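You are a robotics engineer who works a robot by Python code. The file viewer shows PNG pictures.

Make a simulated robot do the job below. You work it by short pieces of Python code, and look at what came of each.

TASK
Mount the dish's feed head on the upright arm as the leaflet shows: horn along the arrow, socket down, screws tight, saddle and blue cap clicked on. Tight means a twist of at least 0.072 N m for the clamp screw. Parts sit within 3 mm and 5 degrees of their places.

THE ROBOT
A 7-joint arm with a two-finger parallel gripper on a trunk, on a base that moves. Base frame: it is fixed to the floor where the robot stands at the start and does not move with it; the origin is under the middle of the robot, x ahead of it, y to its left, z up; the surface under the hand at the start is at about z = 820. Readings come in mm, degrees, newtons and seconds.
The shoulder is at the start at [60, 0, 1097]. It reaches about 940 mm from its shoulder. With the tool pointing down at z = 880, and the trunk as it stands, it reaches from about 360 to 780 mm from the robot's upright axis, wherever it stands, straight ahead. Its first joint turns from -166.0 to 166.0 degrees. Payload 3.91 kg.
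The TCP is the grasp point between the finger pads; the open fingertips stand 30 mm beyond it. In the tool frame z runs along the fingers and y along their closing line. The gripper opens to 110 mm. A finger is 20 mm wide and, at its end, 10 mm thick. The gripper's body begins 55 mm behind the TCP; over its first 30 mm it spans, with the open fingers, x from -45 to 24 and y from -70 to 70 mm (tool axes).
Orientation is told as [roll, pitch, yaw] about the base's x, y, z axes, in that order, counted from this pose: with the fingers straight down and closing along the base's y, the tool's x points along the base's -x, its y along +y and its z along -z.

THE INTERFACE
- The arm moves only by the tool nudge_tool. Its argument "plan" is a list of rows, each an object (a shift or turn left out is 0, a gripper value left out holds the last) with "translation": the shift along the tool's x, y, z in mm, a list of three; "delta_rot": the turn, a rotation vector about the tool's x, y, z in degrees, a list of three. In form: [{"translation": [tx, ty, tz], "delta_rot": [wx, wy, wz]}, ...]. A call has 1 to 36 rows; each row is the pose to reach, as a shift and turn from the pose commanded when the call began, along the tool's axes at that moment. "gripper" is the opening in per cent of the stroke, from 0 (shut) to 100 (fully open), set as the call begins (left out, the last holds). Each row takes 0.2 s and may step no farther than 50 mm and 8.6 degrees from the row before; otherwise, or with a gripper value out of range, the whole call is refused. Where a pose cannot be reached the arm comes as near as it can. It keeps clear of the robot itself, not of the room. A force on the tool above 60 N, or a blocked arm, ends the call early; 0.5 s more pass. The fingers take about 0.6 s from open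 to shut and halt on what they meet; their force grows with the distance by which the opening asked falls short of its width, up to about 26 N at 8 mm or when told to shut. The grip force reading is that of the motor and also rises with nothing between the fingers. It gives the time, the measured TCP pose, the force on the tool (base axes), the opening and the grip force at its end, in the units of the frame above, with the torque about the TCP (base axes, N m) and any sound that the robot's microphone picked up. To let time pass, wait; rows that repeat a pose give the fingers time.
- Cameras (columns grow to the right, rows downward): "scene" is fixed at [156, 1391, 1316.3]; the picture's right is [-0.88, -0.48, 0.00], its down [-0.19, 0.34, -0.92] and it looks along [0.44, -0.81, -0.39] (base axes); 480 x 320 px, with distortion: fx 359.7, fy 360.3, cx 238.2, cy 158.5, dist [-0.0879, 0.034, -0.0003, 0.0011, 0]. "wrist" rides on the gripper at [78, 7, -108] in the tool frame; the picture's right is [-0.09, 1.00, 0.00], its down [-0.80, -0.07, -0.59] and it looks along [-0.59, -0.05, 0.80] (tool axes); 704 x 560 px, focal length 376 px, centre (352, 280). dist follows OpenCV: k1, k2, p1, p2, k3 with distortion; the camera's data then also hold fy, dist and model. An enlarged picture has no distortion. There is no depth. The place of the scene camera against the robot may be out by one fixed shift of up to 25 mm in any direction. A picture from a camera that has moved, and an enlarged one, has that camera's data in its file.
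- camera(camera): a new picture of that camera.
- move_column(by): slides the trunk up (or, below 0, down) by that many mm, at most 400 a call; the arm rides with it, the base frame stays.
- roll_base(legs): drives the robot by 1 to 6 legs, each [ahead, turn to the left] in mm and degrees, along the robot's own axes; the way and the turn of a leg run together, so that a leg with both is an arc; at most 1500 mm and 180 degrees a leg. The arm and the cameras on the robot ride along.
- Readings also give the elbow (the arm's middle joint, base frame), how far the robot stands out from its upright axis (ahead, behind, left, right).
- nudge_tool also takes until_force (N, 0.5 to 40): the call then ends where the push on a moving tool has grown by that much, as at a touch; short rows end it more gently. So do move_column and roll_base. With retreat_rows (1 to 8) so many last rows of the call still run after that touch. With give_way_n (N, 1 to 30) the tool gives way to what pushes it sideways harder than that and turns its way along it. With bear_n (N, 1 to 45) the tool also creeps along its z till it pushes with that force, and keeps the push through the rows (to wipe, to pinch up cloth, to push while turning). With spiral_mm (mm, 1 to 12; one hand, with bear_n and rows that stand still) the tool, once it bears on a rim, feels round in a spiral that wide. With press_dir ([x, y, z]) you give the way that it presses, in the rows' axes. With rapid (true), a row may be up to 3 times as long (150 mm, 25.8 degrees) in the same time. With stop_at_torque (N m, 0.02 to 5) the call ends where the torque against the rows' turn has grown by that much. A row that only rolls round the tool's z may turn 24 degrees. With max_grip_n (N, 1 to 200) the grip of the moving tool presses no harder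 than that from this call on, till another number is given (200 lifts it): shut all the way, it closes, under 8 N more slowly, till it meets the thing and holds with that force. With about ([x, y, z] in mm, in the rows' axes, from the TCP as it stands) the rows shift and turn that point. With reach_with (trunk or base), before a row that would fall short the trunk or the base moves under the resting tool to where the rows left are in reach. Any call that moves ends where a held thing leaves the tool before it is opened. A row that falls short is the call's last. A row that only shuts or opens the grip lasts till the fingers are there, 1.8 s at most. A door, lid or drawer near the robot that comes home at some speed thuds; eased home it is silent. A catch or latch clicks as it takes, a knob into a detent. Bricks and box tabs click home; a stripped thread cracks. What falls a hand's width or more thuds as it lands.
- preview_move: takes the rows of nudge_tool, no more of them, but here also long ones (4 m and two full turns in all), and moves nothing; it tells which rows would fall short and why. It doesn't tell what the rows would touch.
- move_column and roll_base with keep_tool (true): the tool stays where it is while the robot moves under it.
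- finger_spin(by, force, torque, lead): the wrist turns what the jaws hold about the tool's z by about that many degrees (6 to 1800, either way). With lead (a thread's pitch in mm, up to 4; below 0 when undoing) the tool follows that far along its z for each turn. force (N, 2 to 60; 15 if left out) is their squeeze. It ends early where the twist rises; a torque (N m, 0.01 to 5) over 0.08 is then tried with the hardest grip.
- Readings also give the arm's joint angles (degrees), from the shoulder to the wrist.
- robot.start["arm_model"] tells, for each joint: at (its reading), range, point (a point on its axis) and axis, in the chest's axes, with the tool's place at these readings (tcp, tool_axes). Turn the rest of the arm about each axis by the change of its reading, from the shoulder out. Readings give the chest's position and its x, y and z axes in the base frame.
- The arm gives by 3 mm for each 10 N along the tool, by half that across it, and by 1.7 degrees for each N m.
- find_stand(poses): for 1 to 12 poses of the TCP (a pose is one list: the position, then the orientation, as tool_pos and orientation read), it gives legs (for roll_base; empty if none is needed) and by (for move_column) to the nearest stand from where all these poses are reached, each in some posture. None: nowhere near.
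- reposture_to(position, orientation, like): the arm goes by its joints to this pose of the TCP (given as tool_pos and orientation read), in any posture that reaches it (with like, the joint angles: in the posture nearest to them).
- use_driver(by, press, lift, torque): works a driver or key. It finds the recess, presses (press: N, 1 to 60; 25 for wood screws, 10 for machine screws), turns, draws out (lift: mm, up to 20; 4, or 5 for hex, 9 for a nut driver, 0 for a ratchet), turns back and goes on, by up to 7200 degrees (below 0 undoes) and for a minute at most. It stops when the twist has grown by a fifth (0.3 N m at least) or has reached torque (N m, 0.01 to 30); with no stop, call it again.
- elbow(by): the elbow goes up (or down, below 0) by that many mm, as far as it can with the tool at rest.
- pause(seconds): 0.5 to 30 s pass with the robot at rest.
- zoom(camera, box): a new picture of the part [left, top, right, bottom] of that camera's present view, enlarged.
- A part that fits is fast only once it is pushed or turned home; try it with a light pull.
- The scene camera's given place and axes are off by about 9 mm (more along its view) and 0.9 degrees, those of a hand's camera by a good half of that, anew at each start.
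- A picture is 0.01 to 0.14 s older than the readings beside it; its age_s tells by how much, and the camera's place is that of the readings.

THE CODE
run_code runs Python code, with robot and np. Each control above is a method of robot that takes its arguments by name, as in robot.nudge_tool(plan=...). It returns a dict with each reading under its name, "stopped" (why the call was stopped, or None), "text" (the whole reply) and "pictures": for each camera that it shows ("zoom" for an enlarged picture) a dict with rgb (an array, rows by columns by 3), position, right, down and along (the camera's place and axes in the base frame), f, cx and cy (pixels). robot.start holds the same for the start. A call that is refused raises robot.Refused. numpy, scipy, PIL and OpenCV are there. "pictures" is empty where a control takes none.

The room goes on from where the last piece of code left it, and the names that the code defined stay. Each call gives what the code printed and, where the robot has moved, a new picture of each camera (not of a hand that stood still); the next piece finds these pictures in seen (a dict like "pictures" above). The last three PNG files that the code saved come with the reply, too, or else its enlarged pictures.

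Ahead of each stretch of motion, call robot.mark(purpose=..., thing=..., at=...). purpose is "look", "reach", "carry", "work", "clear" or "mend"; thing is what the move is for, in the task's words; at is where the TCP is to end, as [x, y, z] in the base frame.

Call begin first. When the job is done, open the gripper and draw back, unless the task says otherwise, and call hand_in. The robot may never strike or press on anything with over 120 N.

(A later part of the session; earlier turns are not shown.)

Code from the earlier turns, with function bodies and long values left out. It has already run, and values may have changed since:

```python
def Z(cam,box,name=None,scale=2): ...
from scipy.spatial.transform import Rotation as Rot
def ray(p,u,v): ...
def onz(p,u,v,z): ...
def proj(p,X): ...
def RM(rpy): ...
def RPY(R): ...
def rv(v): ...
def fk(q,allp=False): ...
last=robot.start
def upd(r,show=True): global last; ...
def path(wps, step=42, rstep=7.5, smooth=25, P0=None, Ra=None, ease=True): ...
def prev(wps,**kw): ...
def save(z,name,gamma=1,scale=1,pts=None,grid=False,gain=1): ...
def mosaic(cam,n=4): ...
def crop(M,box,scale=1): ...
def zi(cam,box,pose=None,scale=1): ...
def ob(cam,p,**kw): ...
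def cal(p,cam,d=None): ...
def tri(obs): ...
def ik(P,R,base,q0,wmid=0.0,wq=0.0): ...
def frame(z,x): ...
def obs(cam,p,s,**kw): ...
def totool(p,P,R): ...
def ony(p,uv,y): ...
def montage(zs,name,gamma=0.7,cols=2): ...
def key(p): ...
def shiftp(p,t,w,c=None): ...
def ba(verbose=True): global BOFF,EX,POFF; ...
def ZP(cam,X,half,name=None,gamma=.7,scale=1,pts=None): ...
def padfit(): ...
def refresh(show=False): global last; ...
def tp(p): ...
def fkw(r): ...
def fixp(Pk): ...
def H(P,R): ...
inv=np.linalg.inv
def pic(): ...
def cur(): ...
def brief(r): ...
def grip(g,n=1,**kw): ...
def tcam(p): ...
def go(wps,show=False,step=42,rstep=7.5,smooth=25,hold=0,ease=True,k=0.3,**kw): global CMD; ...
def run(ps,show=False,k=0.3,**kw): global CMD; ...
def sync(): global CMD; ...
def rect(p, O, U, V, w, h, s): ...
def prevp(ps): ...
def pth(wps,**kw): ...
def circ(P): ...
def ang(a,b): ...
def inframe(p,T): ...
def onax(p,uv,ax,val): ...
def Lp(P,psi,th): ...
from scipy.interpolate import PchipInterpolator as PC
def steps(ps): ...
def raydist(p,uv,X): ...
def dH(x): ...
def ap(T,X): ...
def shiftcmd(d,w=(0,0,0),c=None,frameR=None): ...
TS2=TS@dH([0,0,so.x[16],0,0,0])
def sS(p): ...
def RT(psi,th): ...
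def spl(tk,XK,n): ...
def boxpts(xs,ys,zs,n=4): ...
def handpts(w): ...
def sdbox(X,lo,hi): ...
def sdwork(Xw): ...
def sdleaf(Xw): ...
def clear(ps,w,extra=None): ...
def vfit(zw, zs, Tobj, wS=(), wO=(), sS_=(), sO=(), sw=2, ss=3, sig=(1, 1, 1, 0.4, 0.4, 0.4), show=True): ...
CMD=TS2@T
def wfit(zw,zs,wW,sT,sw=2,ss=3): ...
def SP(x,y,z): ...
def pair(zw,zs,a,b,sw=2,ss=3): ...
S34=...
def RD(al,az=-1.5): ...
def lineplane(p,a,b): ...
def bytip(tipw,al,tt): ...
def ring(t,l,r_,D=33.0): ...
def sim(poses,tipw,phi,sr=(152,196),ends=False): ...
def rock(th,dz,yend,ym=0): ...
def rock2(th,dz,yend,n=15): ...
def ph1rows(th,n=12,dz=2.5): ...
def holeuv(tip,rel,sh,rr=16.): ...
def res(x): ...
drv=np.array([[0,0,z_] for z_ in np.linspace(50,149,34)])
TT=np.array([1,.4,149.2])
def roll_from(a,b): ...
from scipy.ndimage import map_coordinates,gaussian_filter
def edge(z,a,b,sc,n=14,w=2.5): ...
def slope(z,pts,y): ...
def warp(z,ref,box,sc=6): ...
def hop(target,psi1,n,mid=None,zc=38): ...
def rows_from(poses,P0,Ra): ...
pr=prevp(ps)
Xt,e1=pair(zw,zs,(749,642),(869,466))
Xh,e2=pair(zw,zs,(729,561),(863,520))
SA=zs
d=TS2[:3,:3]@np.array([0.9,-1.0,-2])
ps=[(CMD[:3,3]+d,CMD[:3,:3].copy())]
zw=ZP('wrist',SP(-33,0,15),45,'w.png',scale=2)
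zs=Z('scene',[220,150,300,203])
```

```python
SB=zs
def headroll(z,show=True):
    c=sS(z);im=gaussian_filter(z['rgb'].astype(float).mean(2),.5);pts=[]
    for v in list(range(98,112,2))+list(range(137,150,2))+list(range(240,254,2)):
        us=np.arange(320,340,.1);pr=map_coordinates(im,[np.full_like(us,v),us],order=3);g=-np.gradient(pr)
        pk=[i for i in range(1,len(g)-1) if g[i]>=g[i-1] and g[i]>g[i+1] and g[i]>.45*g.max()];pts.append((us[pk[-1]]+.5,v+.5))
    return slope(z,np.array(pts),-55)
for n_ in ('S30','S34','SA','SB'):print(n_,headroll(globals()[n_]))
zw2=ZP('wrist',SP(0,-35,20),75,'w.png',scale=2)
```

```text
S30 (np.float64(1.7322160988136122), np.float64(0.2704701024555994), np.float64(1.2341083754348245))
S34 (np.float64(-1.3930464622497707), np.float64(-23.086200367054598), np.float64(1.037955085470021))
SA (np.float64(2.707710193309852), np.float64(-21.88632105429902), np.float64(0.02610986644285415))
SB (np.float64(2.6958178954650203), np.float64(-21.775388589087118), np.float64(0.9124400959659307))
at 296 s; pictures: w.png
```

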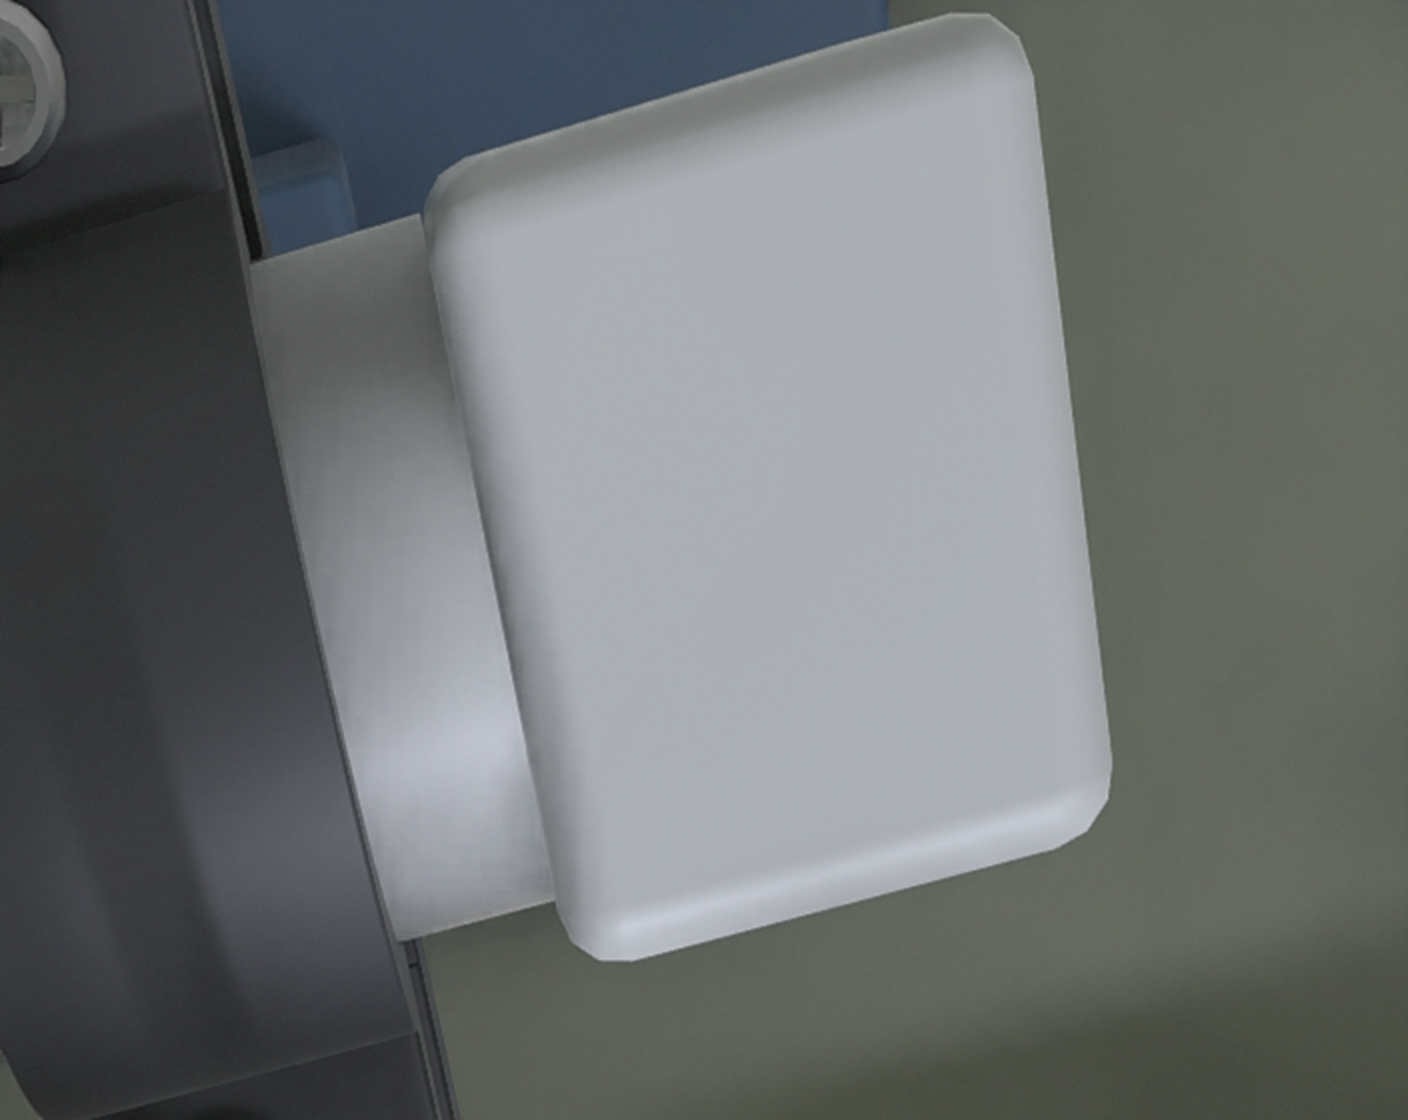

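```python
cw=inframe(cal(zw2,'w'),TS2)
for uv in [(640,960),(1050,850),(480,152),(940,17),(1075,430),(490,550)]: print(onax(cw,np.array(uv)/2,2,20))
for uv in [(480,919),(340,236)]: print('neck',onax(cw,np.array(uv)/2,2,0))
def headroll(z):
    c=sS(z);im=gaussian_filter(z['rgb'].astype(float),(.5,.5,0));pts=[]
    for v in list(range(98,112,2))+list(range(137,150,2))+list(range(240,254,2)):
        us=np.arange(322,340,.1);ch=im.mean(2) if v<200 else im[...,2]-.8*im[...,1]
        pr=map_coordinates(ch,[np.full_like(us,v),us],order=3);g=-np.gradient(pr);pts.append((us[g.argmax()]+.5,v+.5))
    return np.round(slope(z,np.array(pts),-55),2)
for n_ in ('S34','SA','SB'):print(n_,headroll(globals()[n_]))
print(onax(sS(SB),np.array([1000,770])/3,1,-55))
sync();tip0=ap(inv(TS2),ap(CMD,TT));psi0=np.degrees(np.arctan2(CMD[1,0],CMD[0,0]));print(tip0,psi0)
def tippath(K,tk,psi1,n,lean1=0,lean0=0):
    psi0=np.degrees(np.arctan2(CMD[1,0],CMD[0,0]))
    if psi1 is None: psi1=psi0
    f=PC(tk,np.array(K,float));out=[];w=np.ones(n);w[[0,-1]]=.5;w=np.cumsum(w)/w.sum()
    for k,u in zip(f(np.linspace(tk[0],tk[-1],n+1)[1:]),w):
        R_=rv(TS2[:3,1]*(lean0+(lean1-lean0)*u))@RT(psi0+(psi1-psi0)*u,90);out.append((ap(TS2,k)-R_@TT,R_))
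    return out
ps=tippath([tip0,tip0+[0,0,9],[-40,-20,27],[-42,-32,12],[-38,-33,-30],[-32,-33,-52]],[0,1.2,3,4.5,7.5,10],266.7,35,-4)
print(steps(ps),ps[-1][1][:,2]);clear(ps,33,drv);pr=prevp(ps)
```

```text
[-21.26 -27.05  20.  ]
[-21.09 -53.17  20.  ]
[ 23.15 -26.33  20.  ]
[ 23.04 -52.34  20.  ]
[  1.38 -57.3   20.  ]
[  3.64 -22.67  20.  ]
neck [-21.08 -17.31   0.  ]
neck [ 19.65 -17.36   0.  ]
S34 [ -0.12 -22.42   1.52]
SA [  2.71 -21.89   0.03]
SB [  3.89 -21.99   0.07]
[-24.35 -55.   -43.48]
[-33.82   0.79  15.55] -12.859196124561818
(np.float64(4.736527531358893), np.float64(8.223169471077792)) [ 0.07 -0.   -1.  ]
clearance work/leaflet/table [  9.61 186.59 106.9 ] [34 34 34]
35 every row is in reach
at 296 s; pictures: scene, wrist
```

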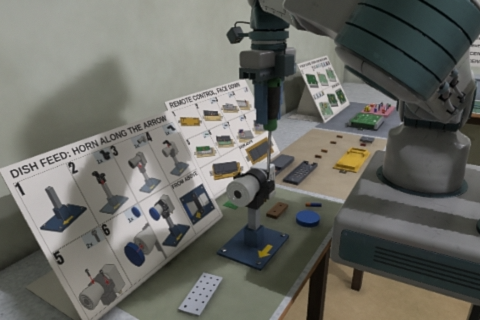

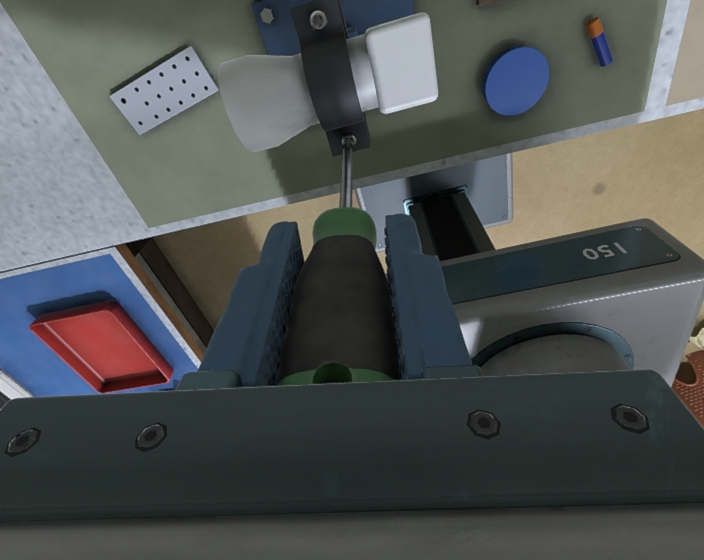

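```python
ps=tippath([tip0,tip0+[0,0,9],[-40,-20,27],[-42,-32,12],[-38,-33,-38],[-31.5,-33,-60]],[0,1.2,3,4.5,7.5,10],266.7,35,-4)
clear(ps,33,drv)
robot.mark(purpose='mend',thing='feed head: turn it back to socket straight down',at=[float(v) for v in ps[-1][0]])
r=run(ps)
zw=ZP('wrist',SP(-10,-40,-10),85,'w.png',scale=2)
zs=Z('scene',[220,150,300,203]);save(zs,'s.png',gamma=.6,scale=3);print(headroll(zs))
```

```text
clearance work/leaflet/table [  9.11 182.26  98.9 ] [34 34 34]
t 303.1 pos [ 430.56  743.86 1067.75] ori [11.91 -4.11 -3.12] F [0.5, 0.2, -0.3] T [0.0, -0.04, -0.02] w 31.2 g 24.7 stop None {}
  q [-123.9, -1.3, -103.6, 146.5, -5.9, 29.6, -63.2] elbow [206.6, 669.0, 1545.5] chest z 1165.9
[  0.38 -20.8    0.76]
at 303 s; pictures: scene, wrist, w.png, s.png
```

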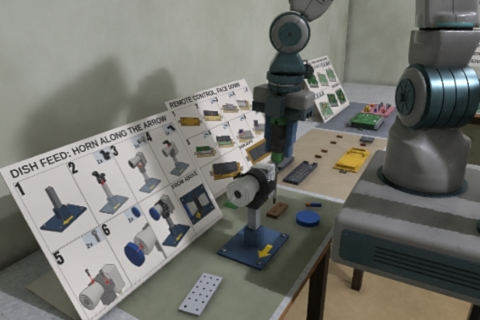

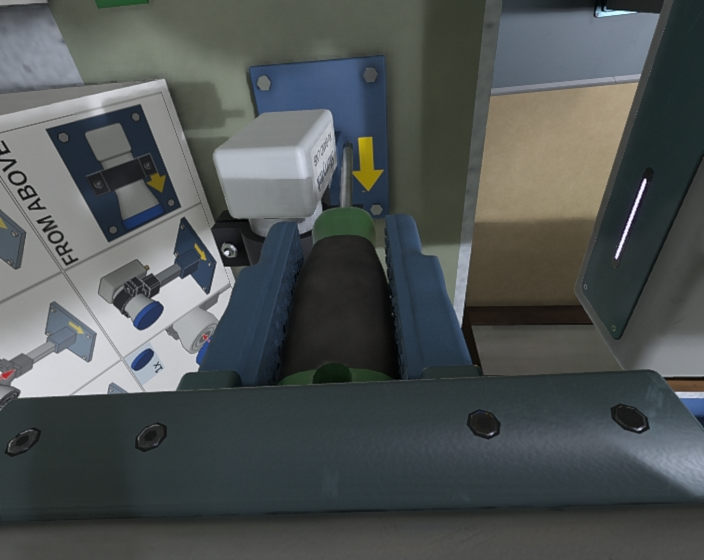

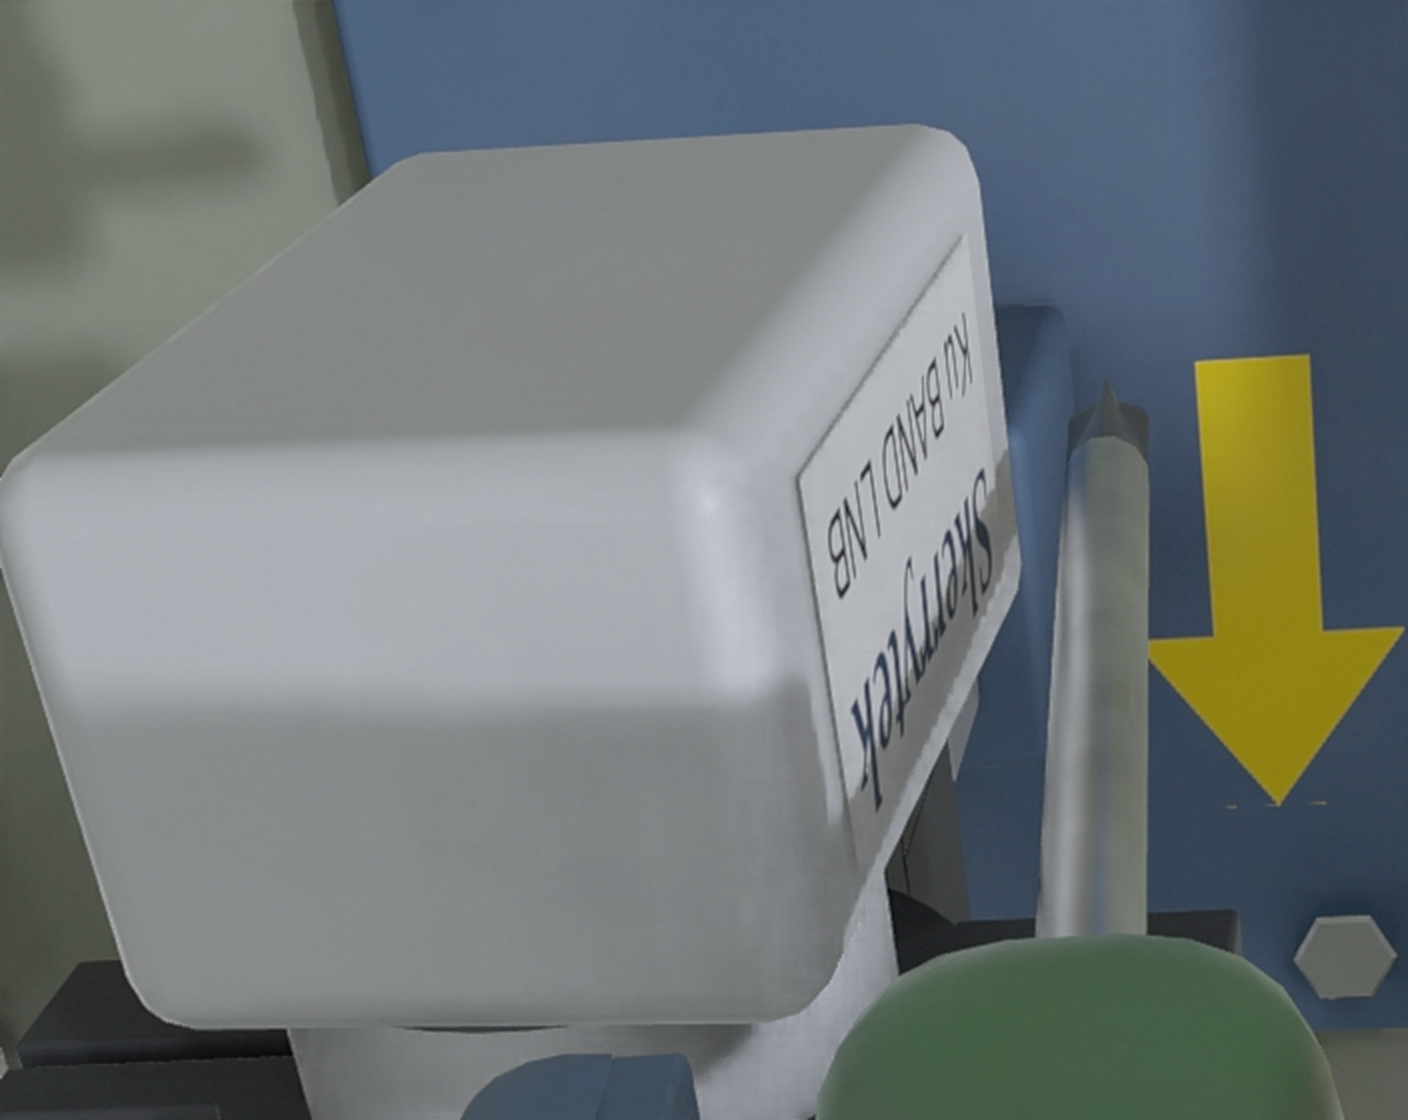

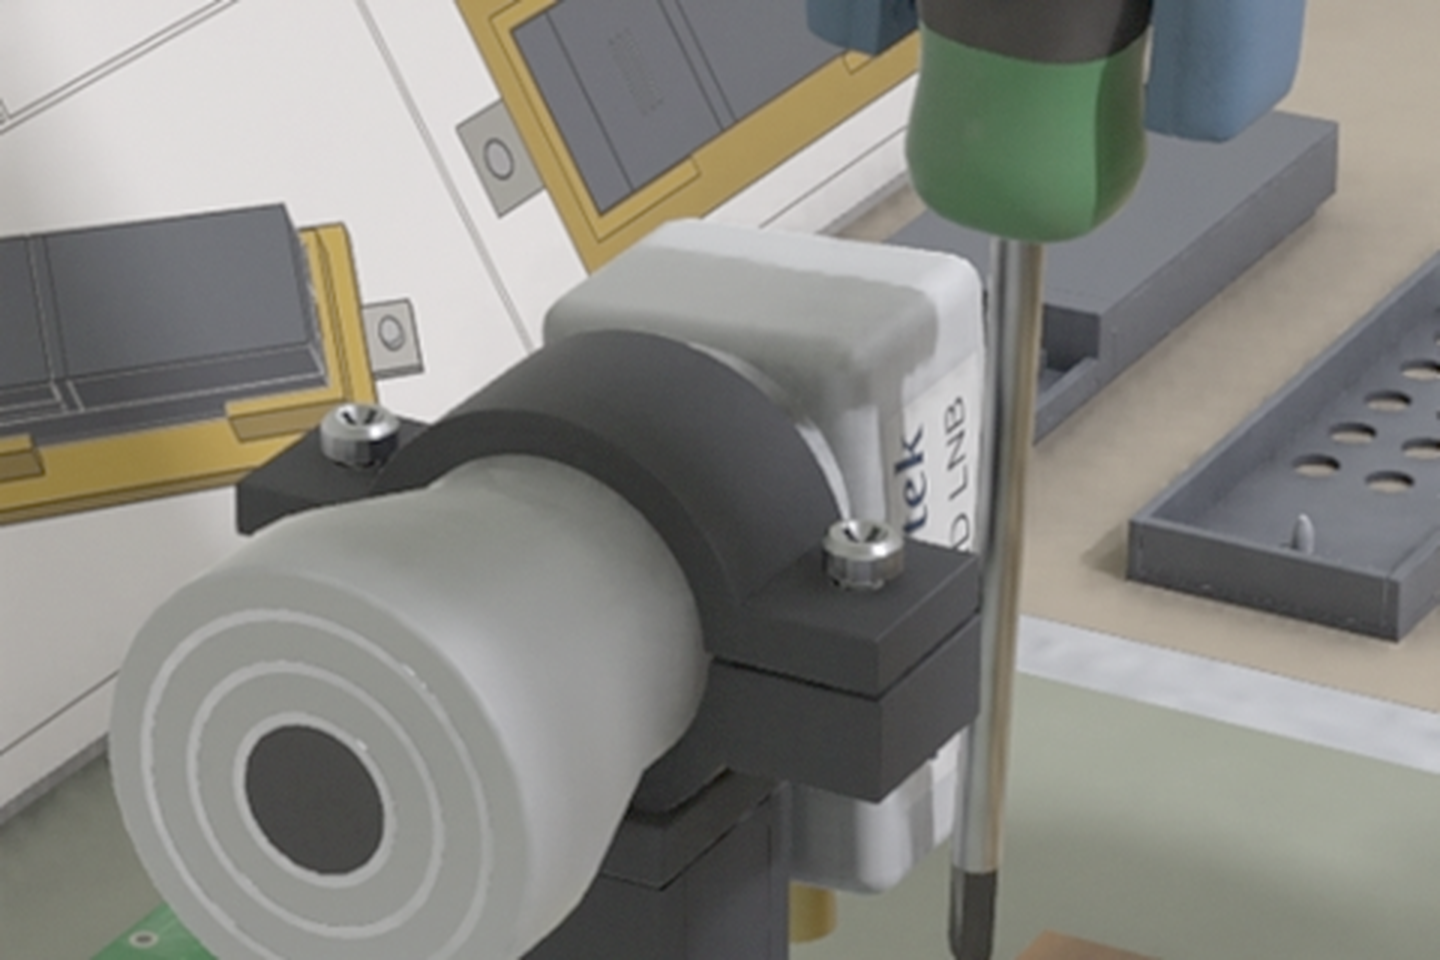

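```python
ps=[(CMD[:3,3]+TS2[:3,0]*s_,CMD[:3,:3].copy()) for s_ in (2,4,5.5,6.6,7.5)]
robot.mark(purpose='mend',thing='feed head: turn it back to socket straight down',at=[float(v) for v in ps[-1][0]])
r=run(ps,until_force=7)
zw=ZP('wrist',SP(-10,-40,-10),85,'w.png',scale=2)
zs=Z('scene',[220,150,300,203]);save(zs,'s.png',gamma=.6,scale=3)
def sock(z):
    im=gaussian_filter(z['rgb'].astype(float),(.5,.5,0));ch=im[...,0]-im[...,2];us=np.arange(263.5,285,.1)
    pr=sum(map_coordinates(ch,[np.full_like(us,v),us],order=3) for v in range(300,308));return us[(-np.gradient(pr)).argmax()]+.5
print([round(sock(z_),2) for z_ in (S34,SA,SB,zs)])
```

```text
t 304.5 pos [ 438.79  742.98 1067.92] ori [11.89 -4.1  -3.22] F [-0.3, 0.1, -0.8] T [0.03, 0.02, 0.03] w 31.2 g 24.8 stop None {}
  q [-129.7, -3.8, -109.1, 145.3, -10.5, 30.2, -59.1] elbow [215.5, 658.0, 1543.6] chest z 1165.4
[np.float64(271.1), np.float64(275.7), np.float64(278.4), np.float64(266.8)]
at 304 s; pictures: scene, wrist, w.png, s.png
```

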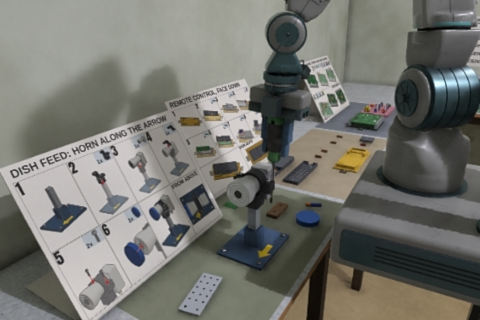

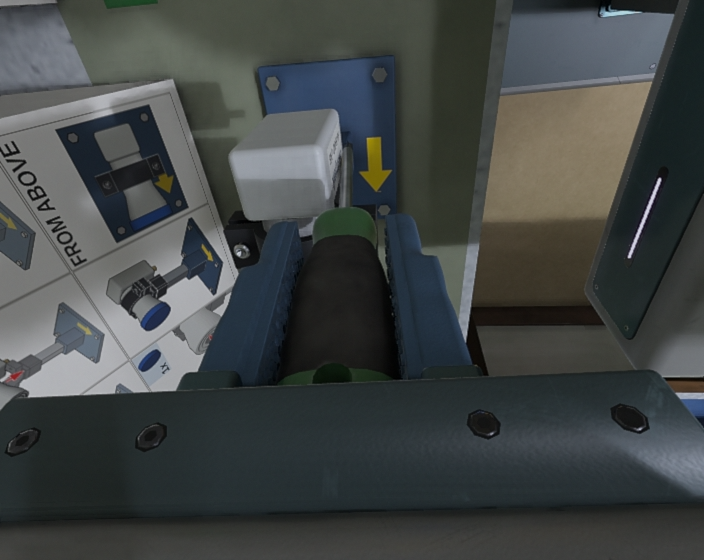

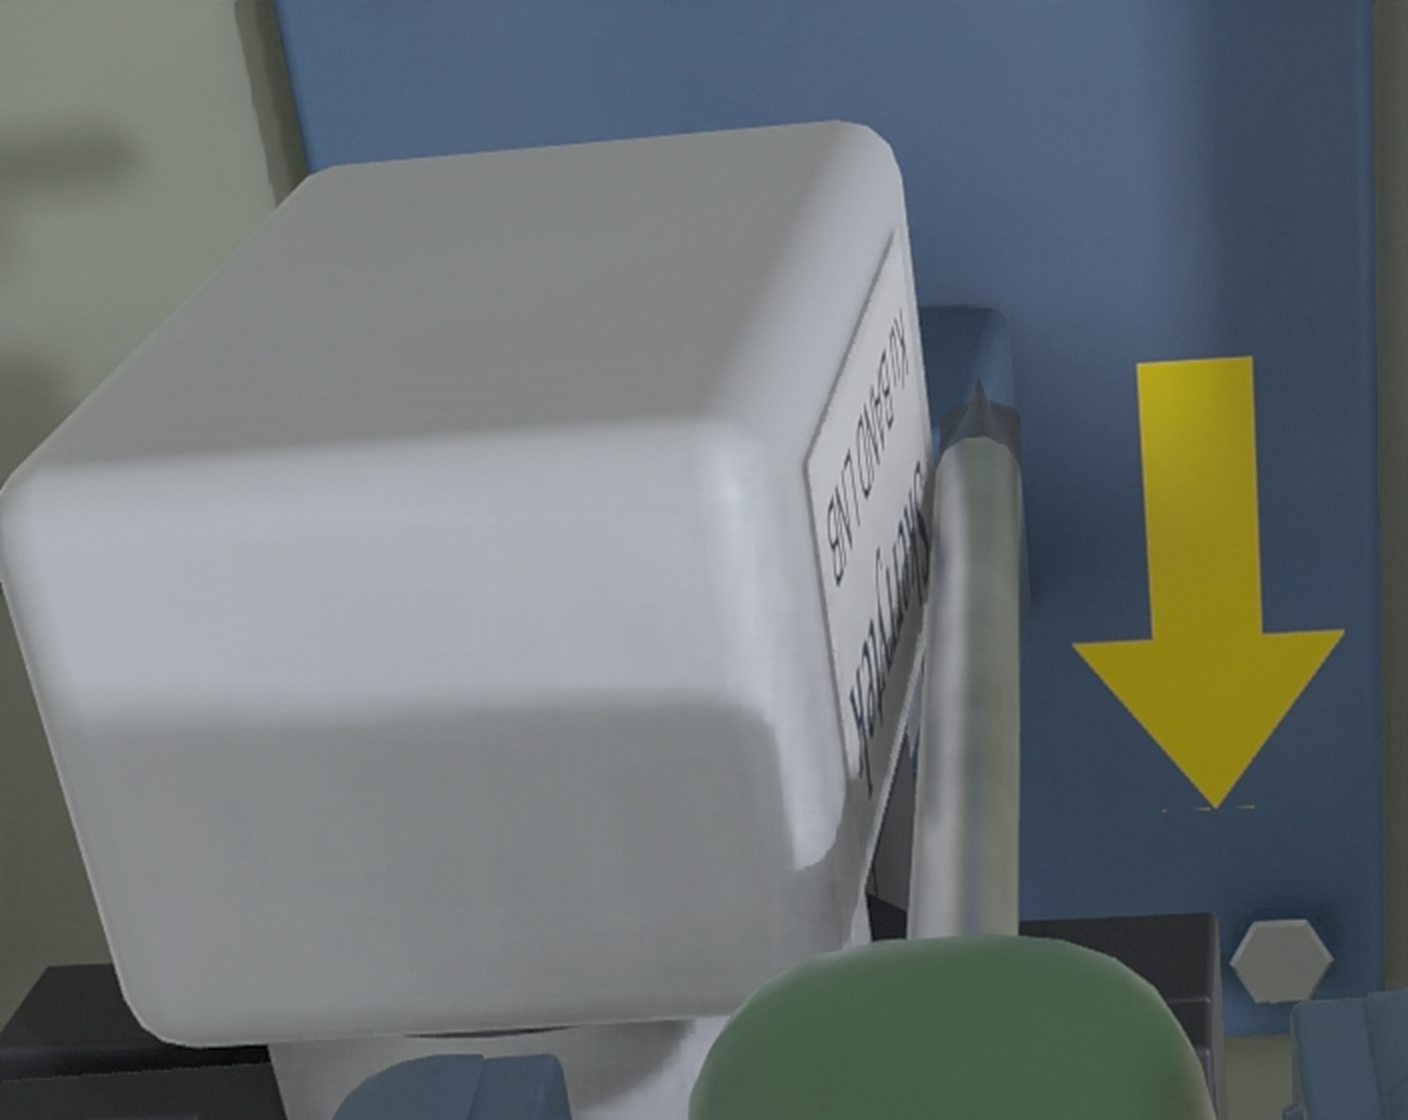

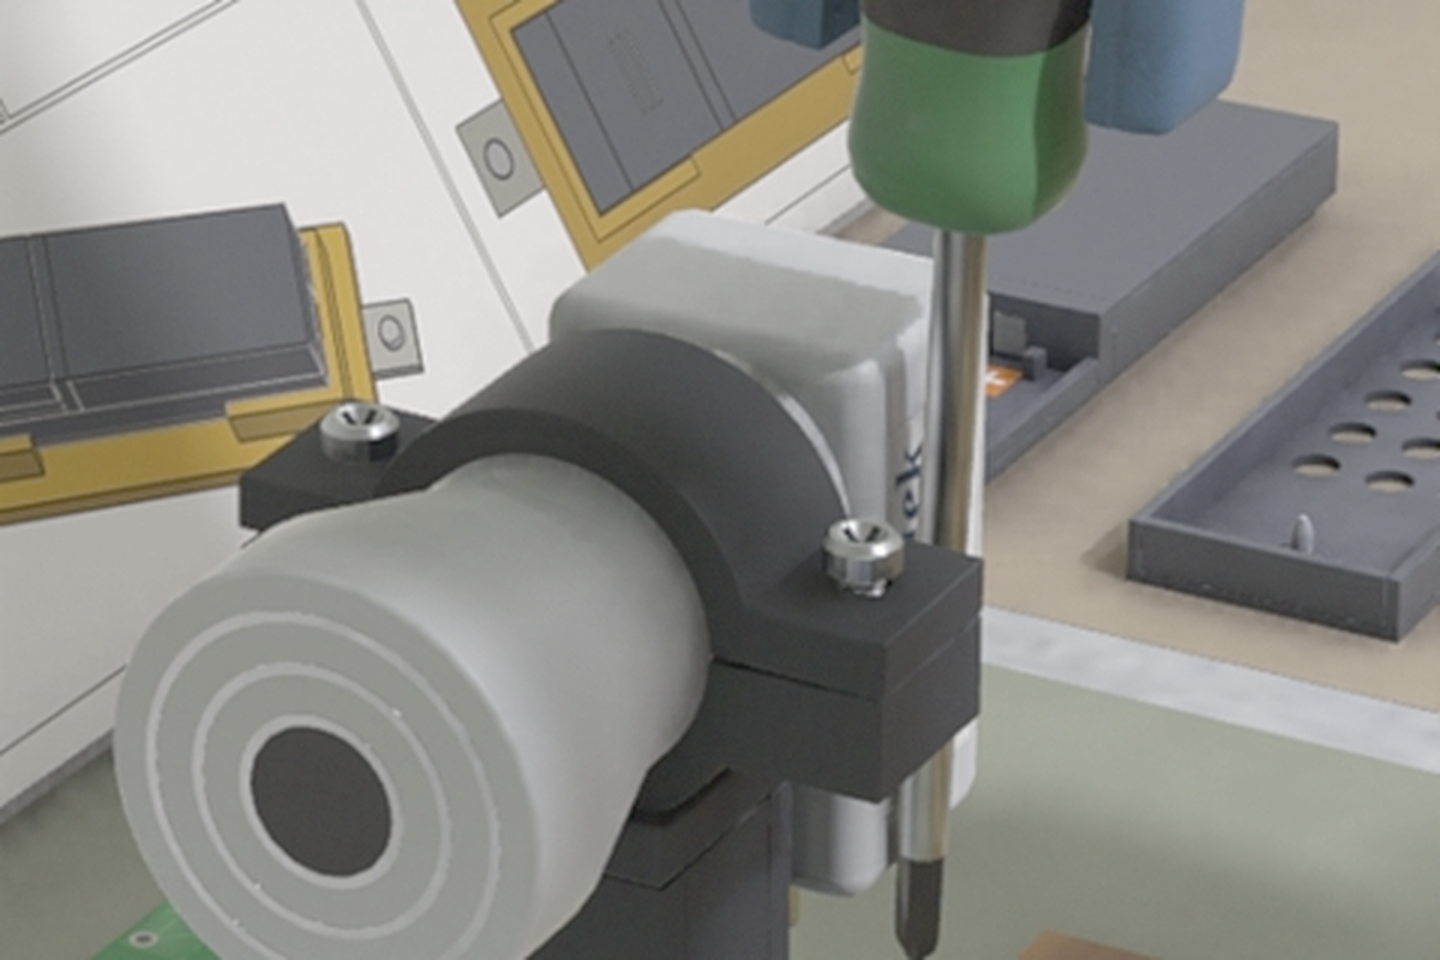

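```python
tip0=ap(inv(TS2),ap(CMD,TT));psi0=np.degrees(np.arctan2(CMD[1,0],CMD[0,0]));print(tip0,psi0)
ps=tippath([tip0,tip0+[-7,0,6],[-36,-32,-10],[-36,-27,20],[-34,-10,27],[-33.2,0,22.5],[-33.2,0.3,19.3]],[0,1.5,4,6,7.5,9,10],None,12,0,-4)
print(steps(ps));clear(ps,33,drv)
robot.mark(purpose='carry',thing='screwdriver to the near clamp screw',at=[float(v) for v in ps[-1][0]])
r=run(ps)
zw=ZP('wrist',SP(-33,0,17),45,'w.png',scale=2)
zs=Z('scene',[220,150,300,203]);save(zs,'s.png',gamma=.6,scale=3);print(sock(zs),headroll(zs))
```

```text
[-23.77 -33.19 -59.83] -93.41565502224846
(np.float64(17.455430618678758), np.float64(0.3636363636363646))
clearance work/leaflet/table [  5.78 180.51 101.28] [0 0 0]
t 307.4 pos [ 442.38  775.15 1148.29] ori [12.06 -0.07 -3.18] F [0.1, -0.5, -0.6] T [-0.01, 0.01, -0.03] w 31.2 g 25.1 stop None {}
  q [-132.0, 13.8, -115.5, 134.6, 16.0, 52.5, -82.6] elbow [142.1, 740.9, 1536.5] chest z 1164.1
265.4000000000003 [ -0.74 -21.39   0.05]
at 307 s; pictures: scene, wrist, w.png, s.png
```

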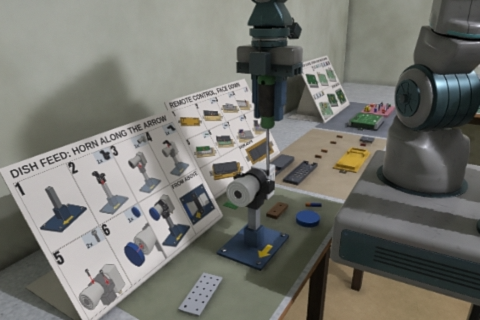

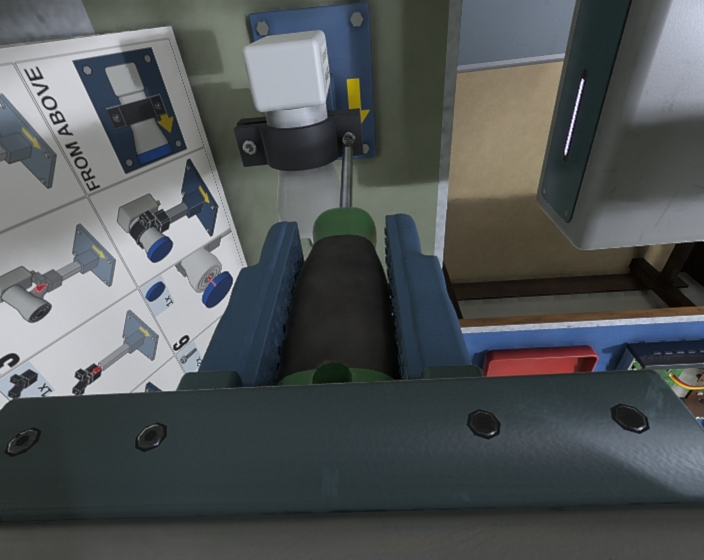

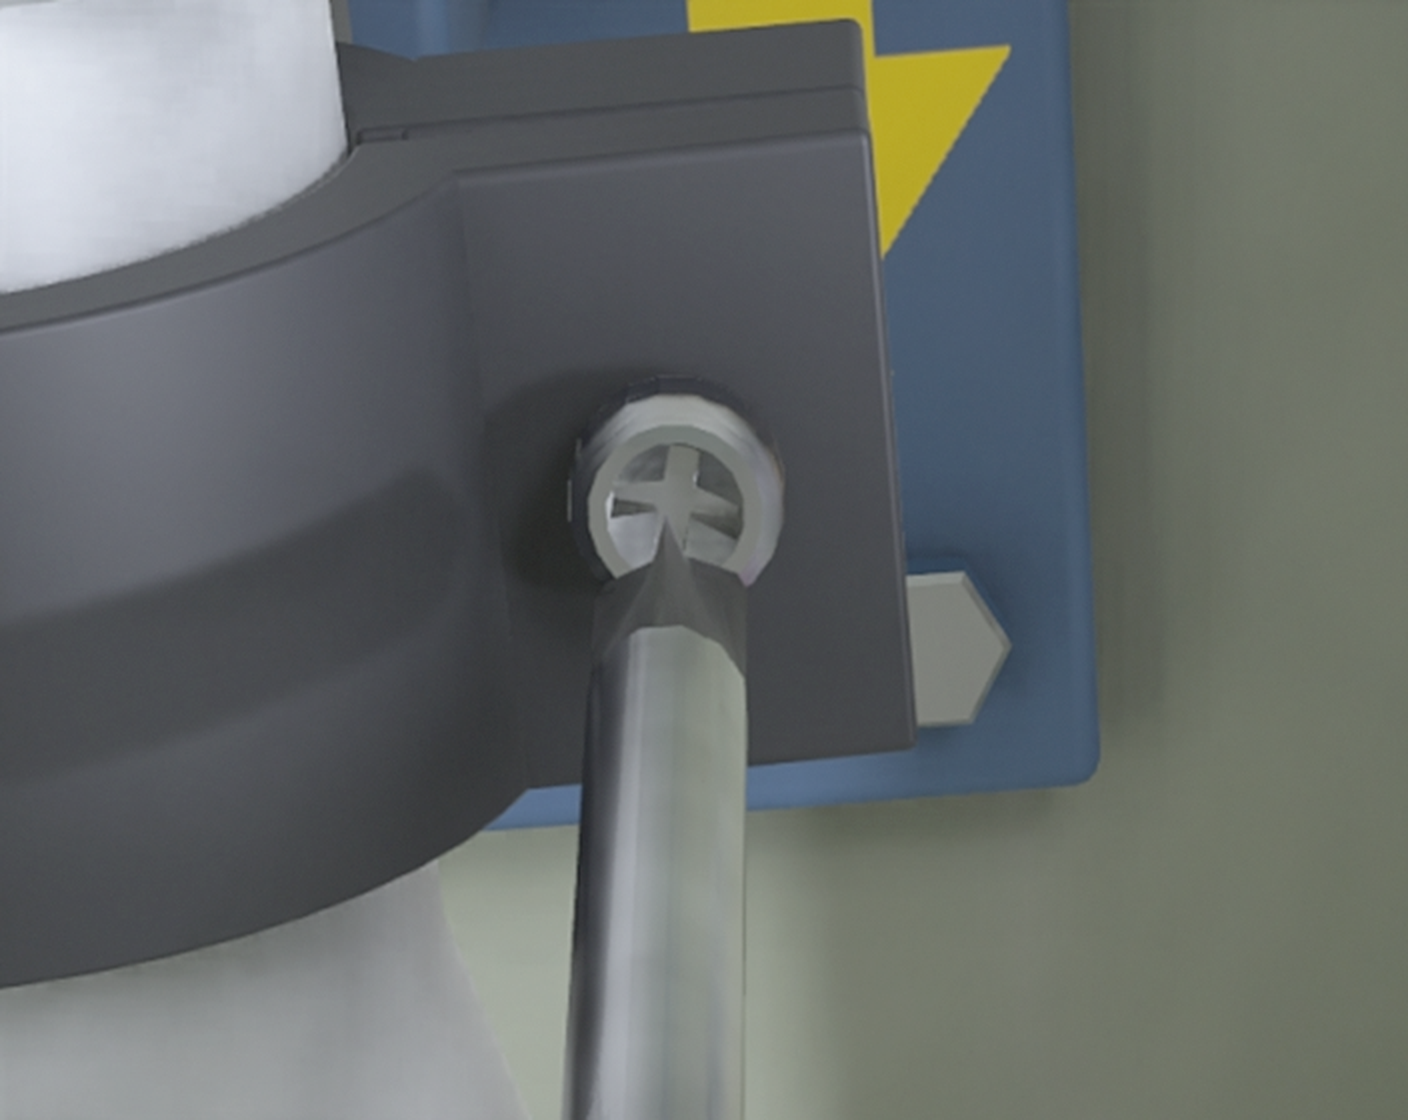

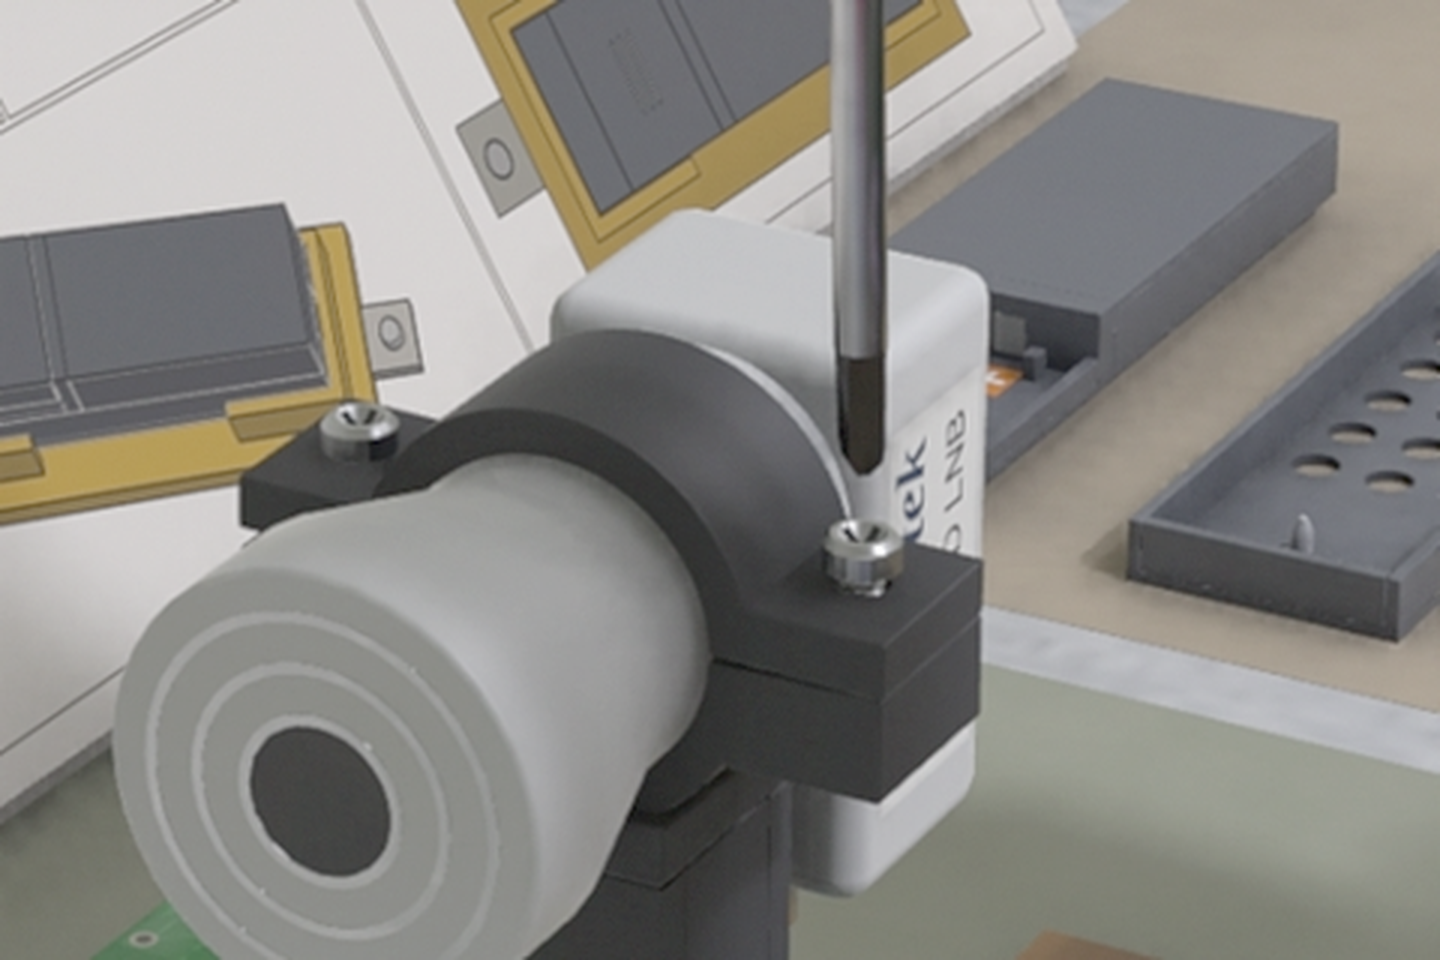

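```python
Xt,e1=pair(zw,zs,(670,577),(863,472));Xh,e2=pair(zw,zs,(677,512),(862,532));print(Xt-Xh);SC=zs
robot.mark(purpose='work',thing='near clamp screw: tighten',at=[float(v) for v in cur()[0]-[0,0,10]])
r=upd(robot.use_driver(by=3600,press=10,lift=4,torque=0.12))
zw=ZP('wrist',SP(-33,0,14),45,'w.png',scale=2)
zs=Z('scene',[220,150,300,203]);save(zs,'s.png',gamma=.6,scale=3);print(sock(zs),headroll(zs))
```

```text
[0.04 0.26 7.56]
t: 360.1
tool_pos: [440.2, 776.8, 1136.1]
orientation: [0.6, -0.3, -111.0]
force: [-0.4, 0.0, 0.3]
ft_torque: [-0.05, 0.05, -0.01]
width: 31.2
grip_force: 25.2
joint angles: [-101.2, 56.8, -110.8, 136.1, 52.5, 78.4, 71.6]
elbow: [150.7, 975.3, 1383.3]
trunk travel left (down, up): [-611.0, -1.0]
robot x, y, heading: [107.8, 664.5, -2.4]
stands out: [390.0, 257.0, 397.0, 258.0]
chest position: [105.6, 667.5, 1164.5]
chest axes: [[0.9994, -0.0342, 0.0002], [0.0342, 0.9994, 0.0001], [-0.0002, 0.0, 1.0]]
turned: 986.0
stopped: the twist has grown
265.8000000000004 [ -0.94 -21.94   0.07]
at 361 s; pictures: scene, wrist, w.png, s.png
```

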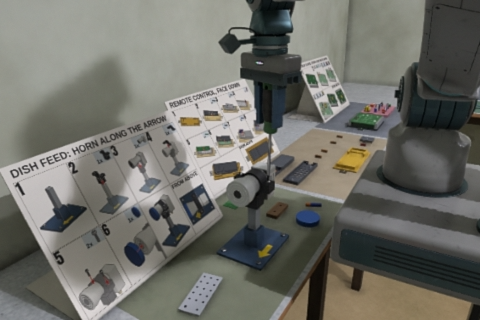

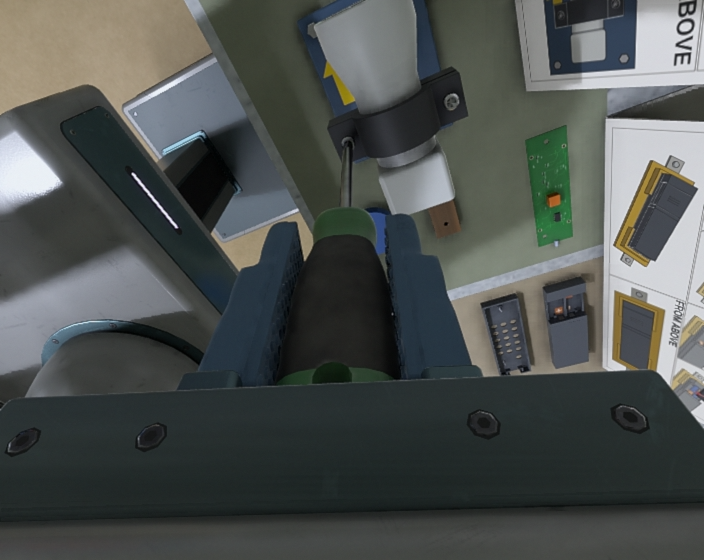

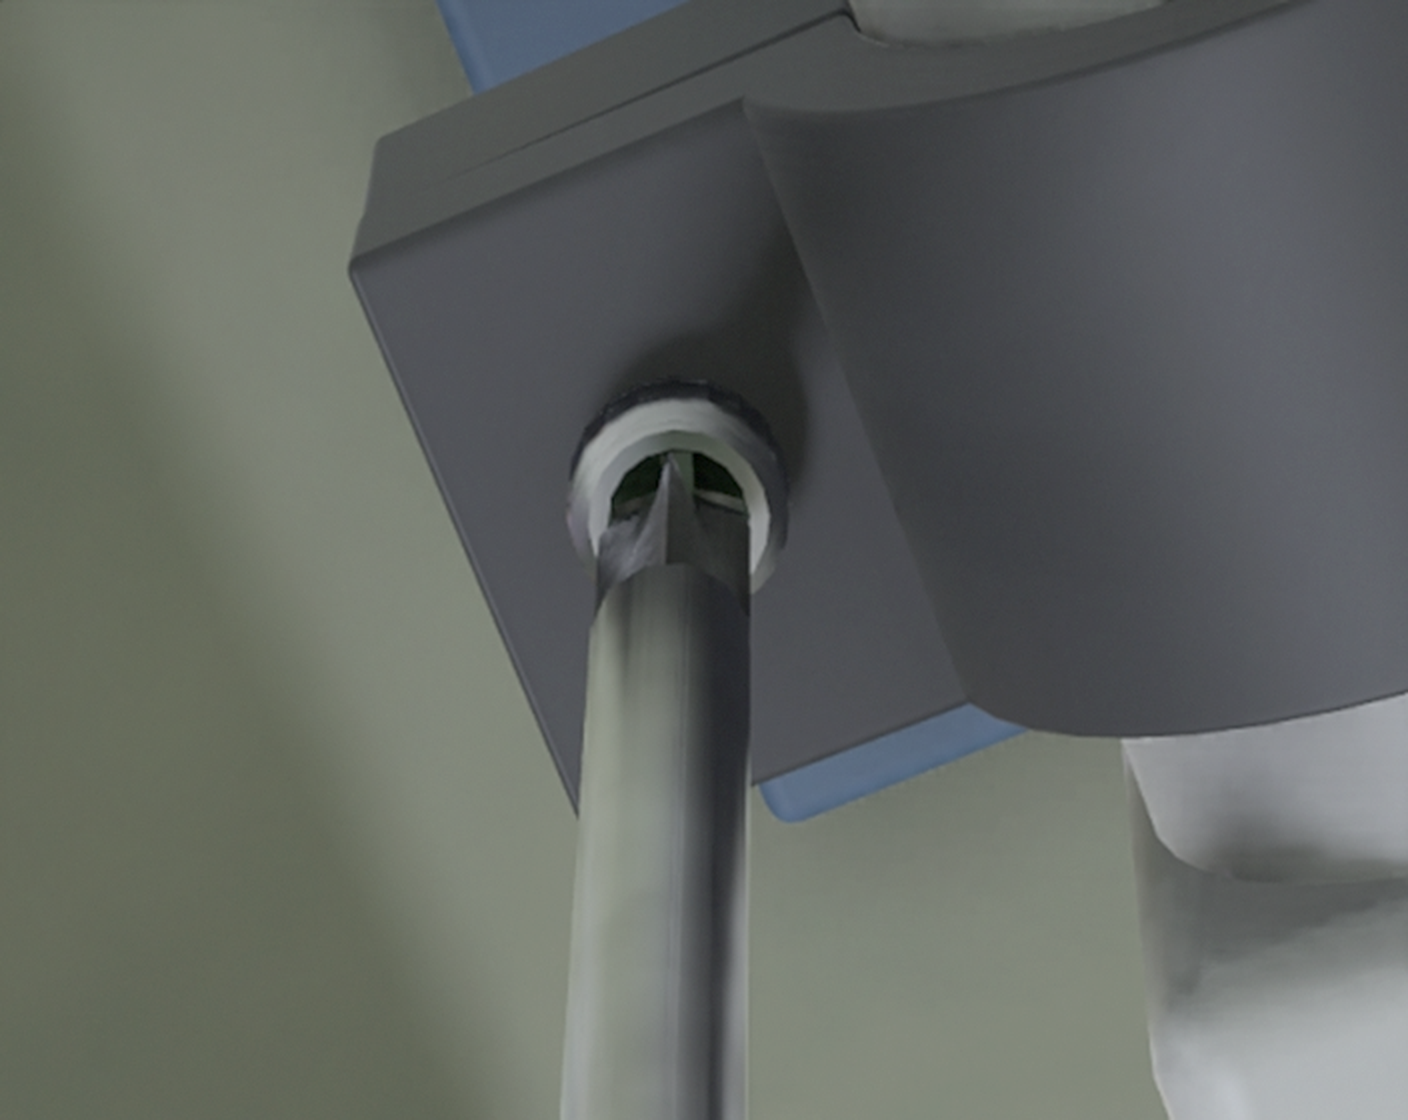

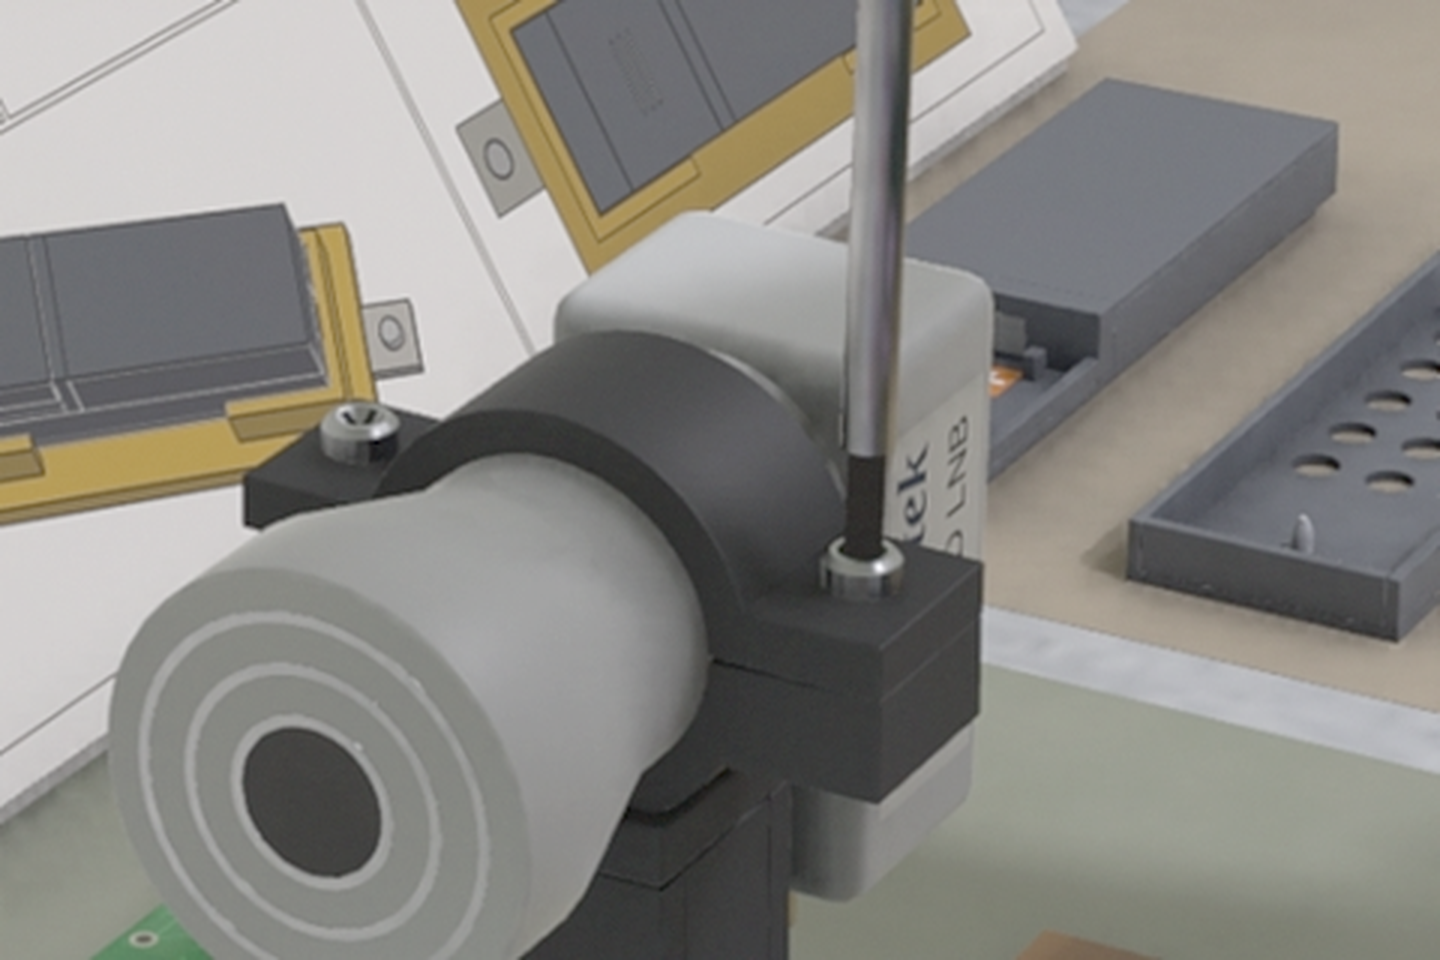

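```python
SD=zs;zw0=ZP('wrist',SP(-33,0,12),22,'a.png',scale=1.2)
sync()
def twist(angs,**kw):
    rows=[dict(translation=[0,0,0],delta_rot=[0,0,float(a)]) for a in angs]
    r=upd(robot.nudge_tool(plan=rows,about=[float(v) for v in TT],**kw),False);brief(r);sync();return r
def tq(n=4):
    T=[last['ft_torque']]
    for i in range(n): T.append(upd(robot.pause(seconds=.5),False)['ft_torque'])
    T=np.array(T);print('Tz',T[:,2],T[:,2].mean(),last.get('mean force'));return T
c_=robot.camera(camera='wrist');print({k:v for k,v in c_.items() if k!='pictures'})
```

```text
{'stopped': None, 'text': 'taken', 'taken': ''}
at 364 s; pictures: a.png
```

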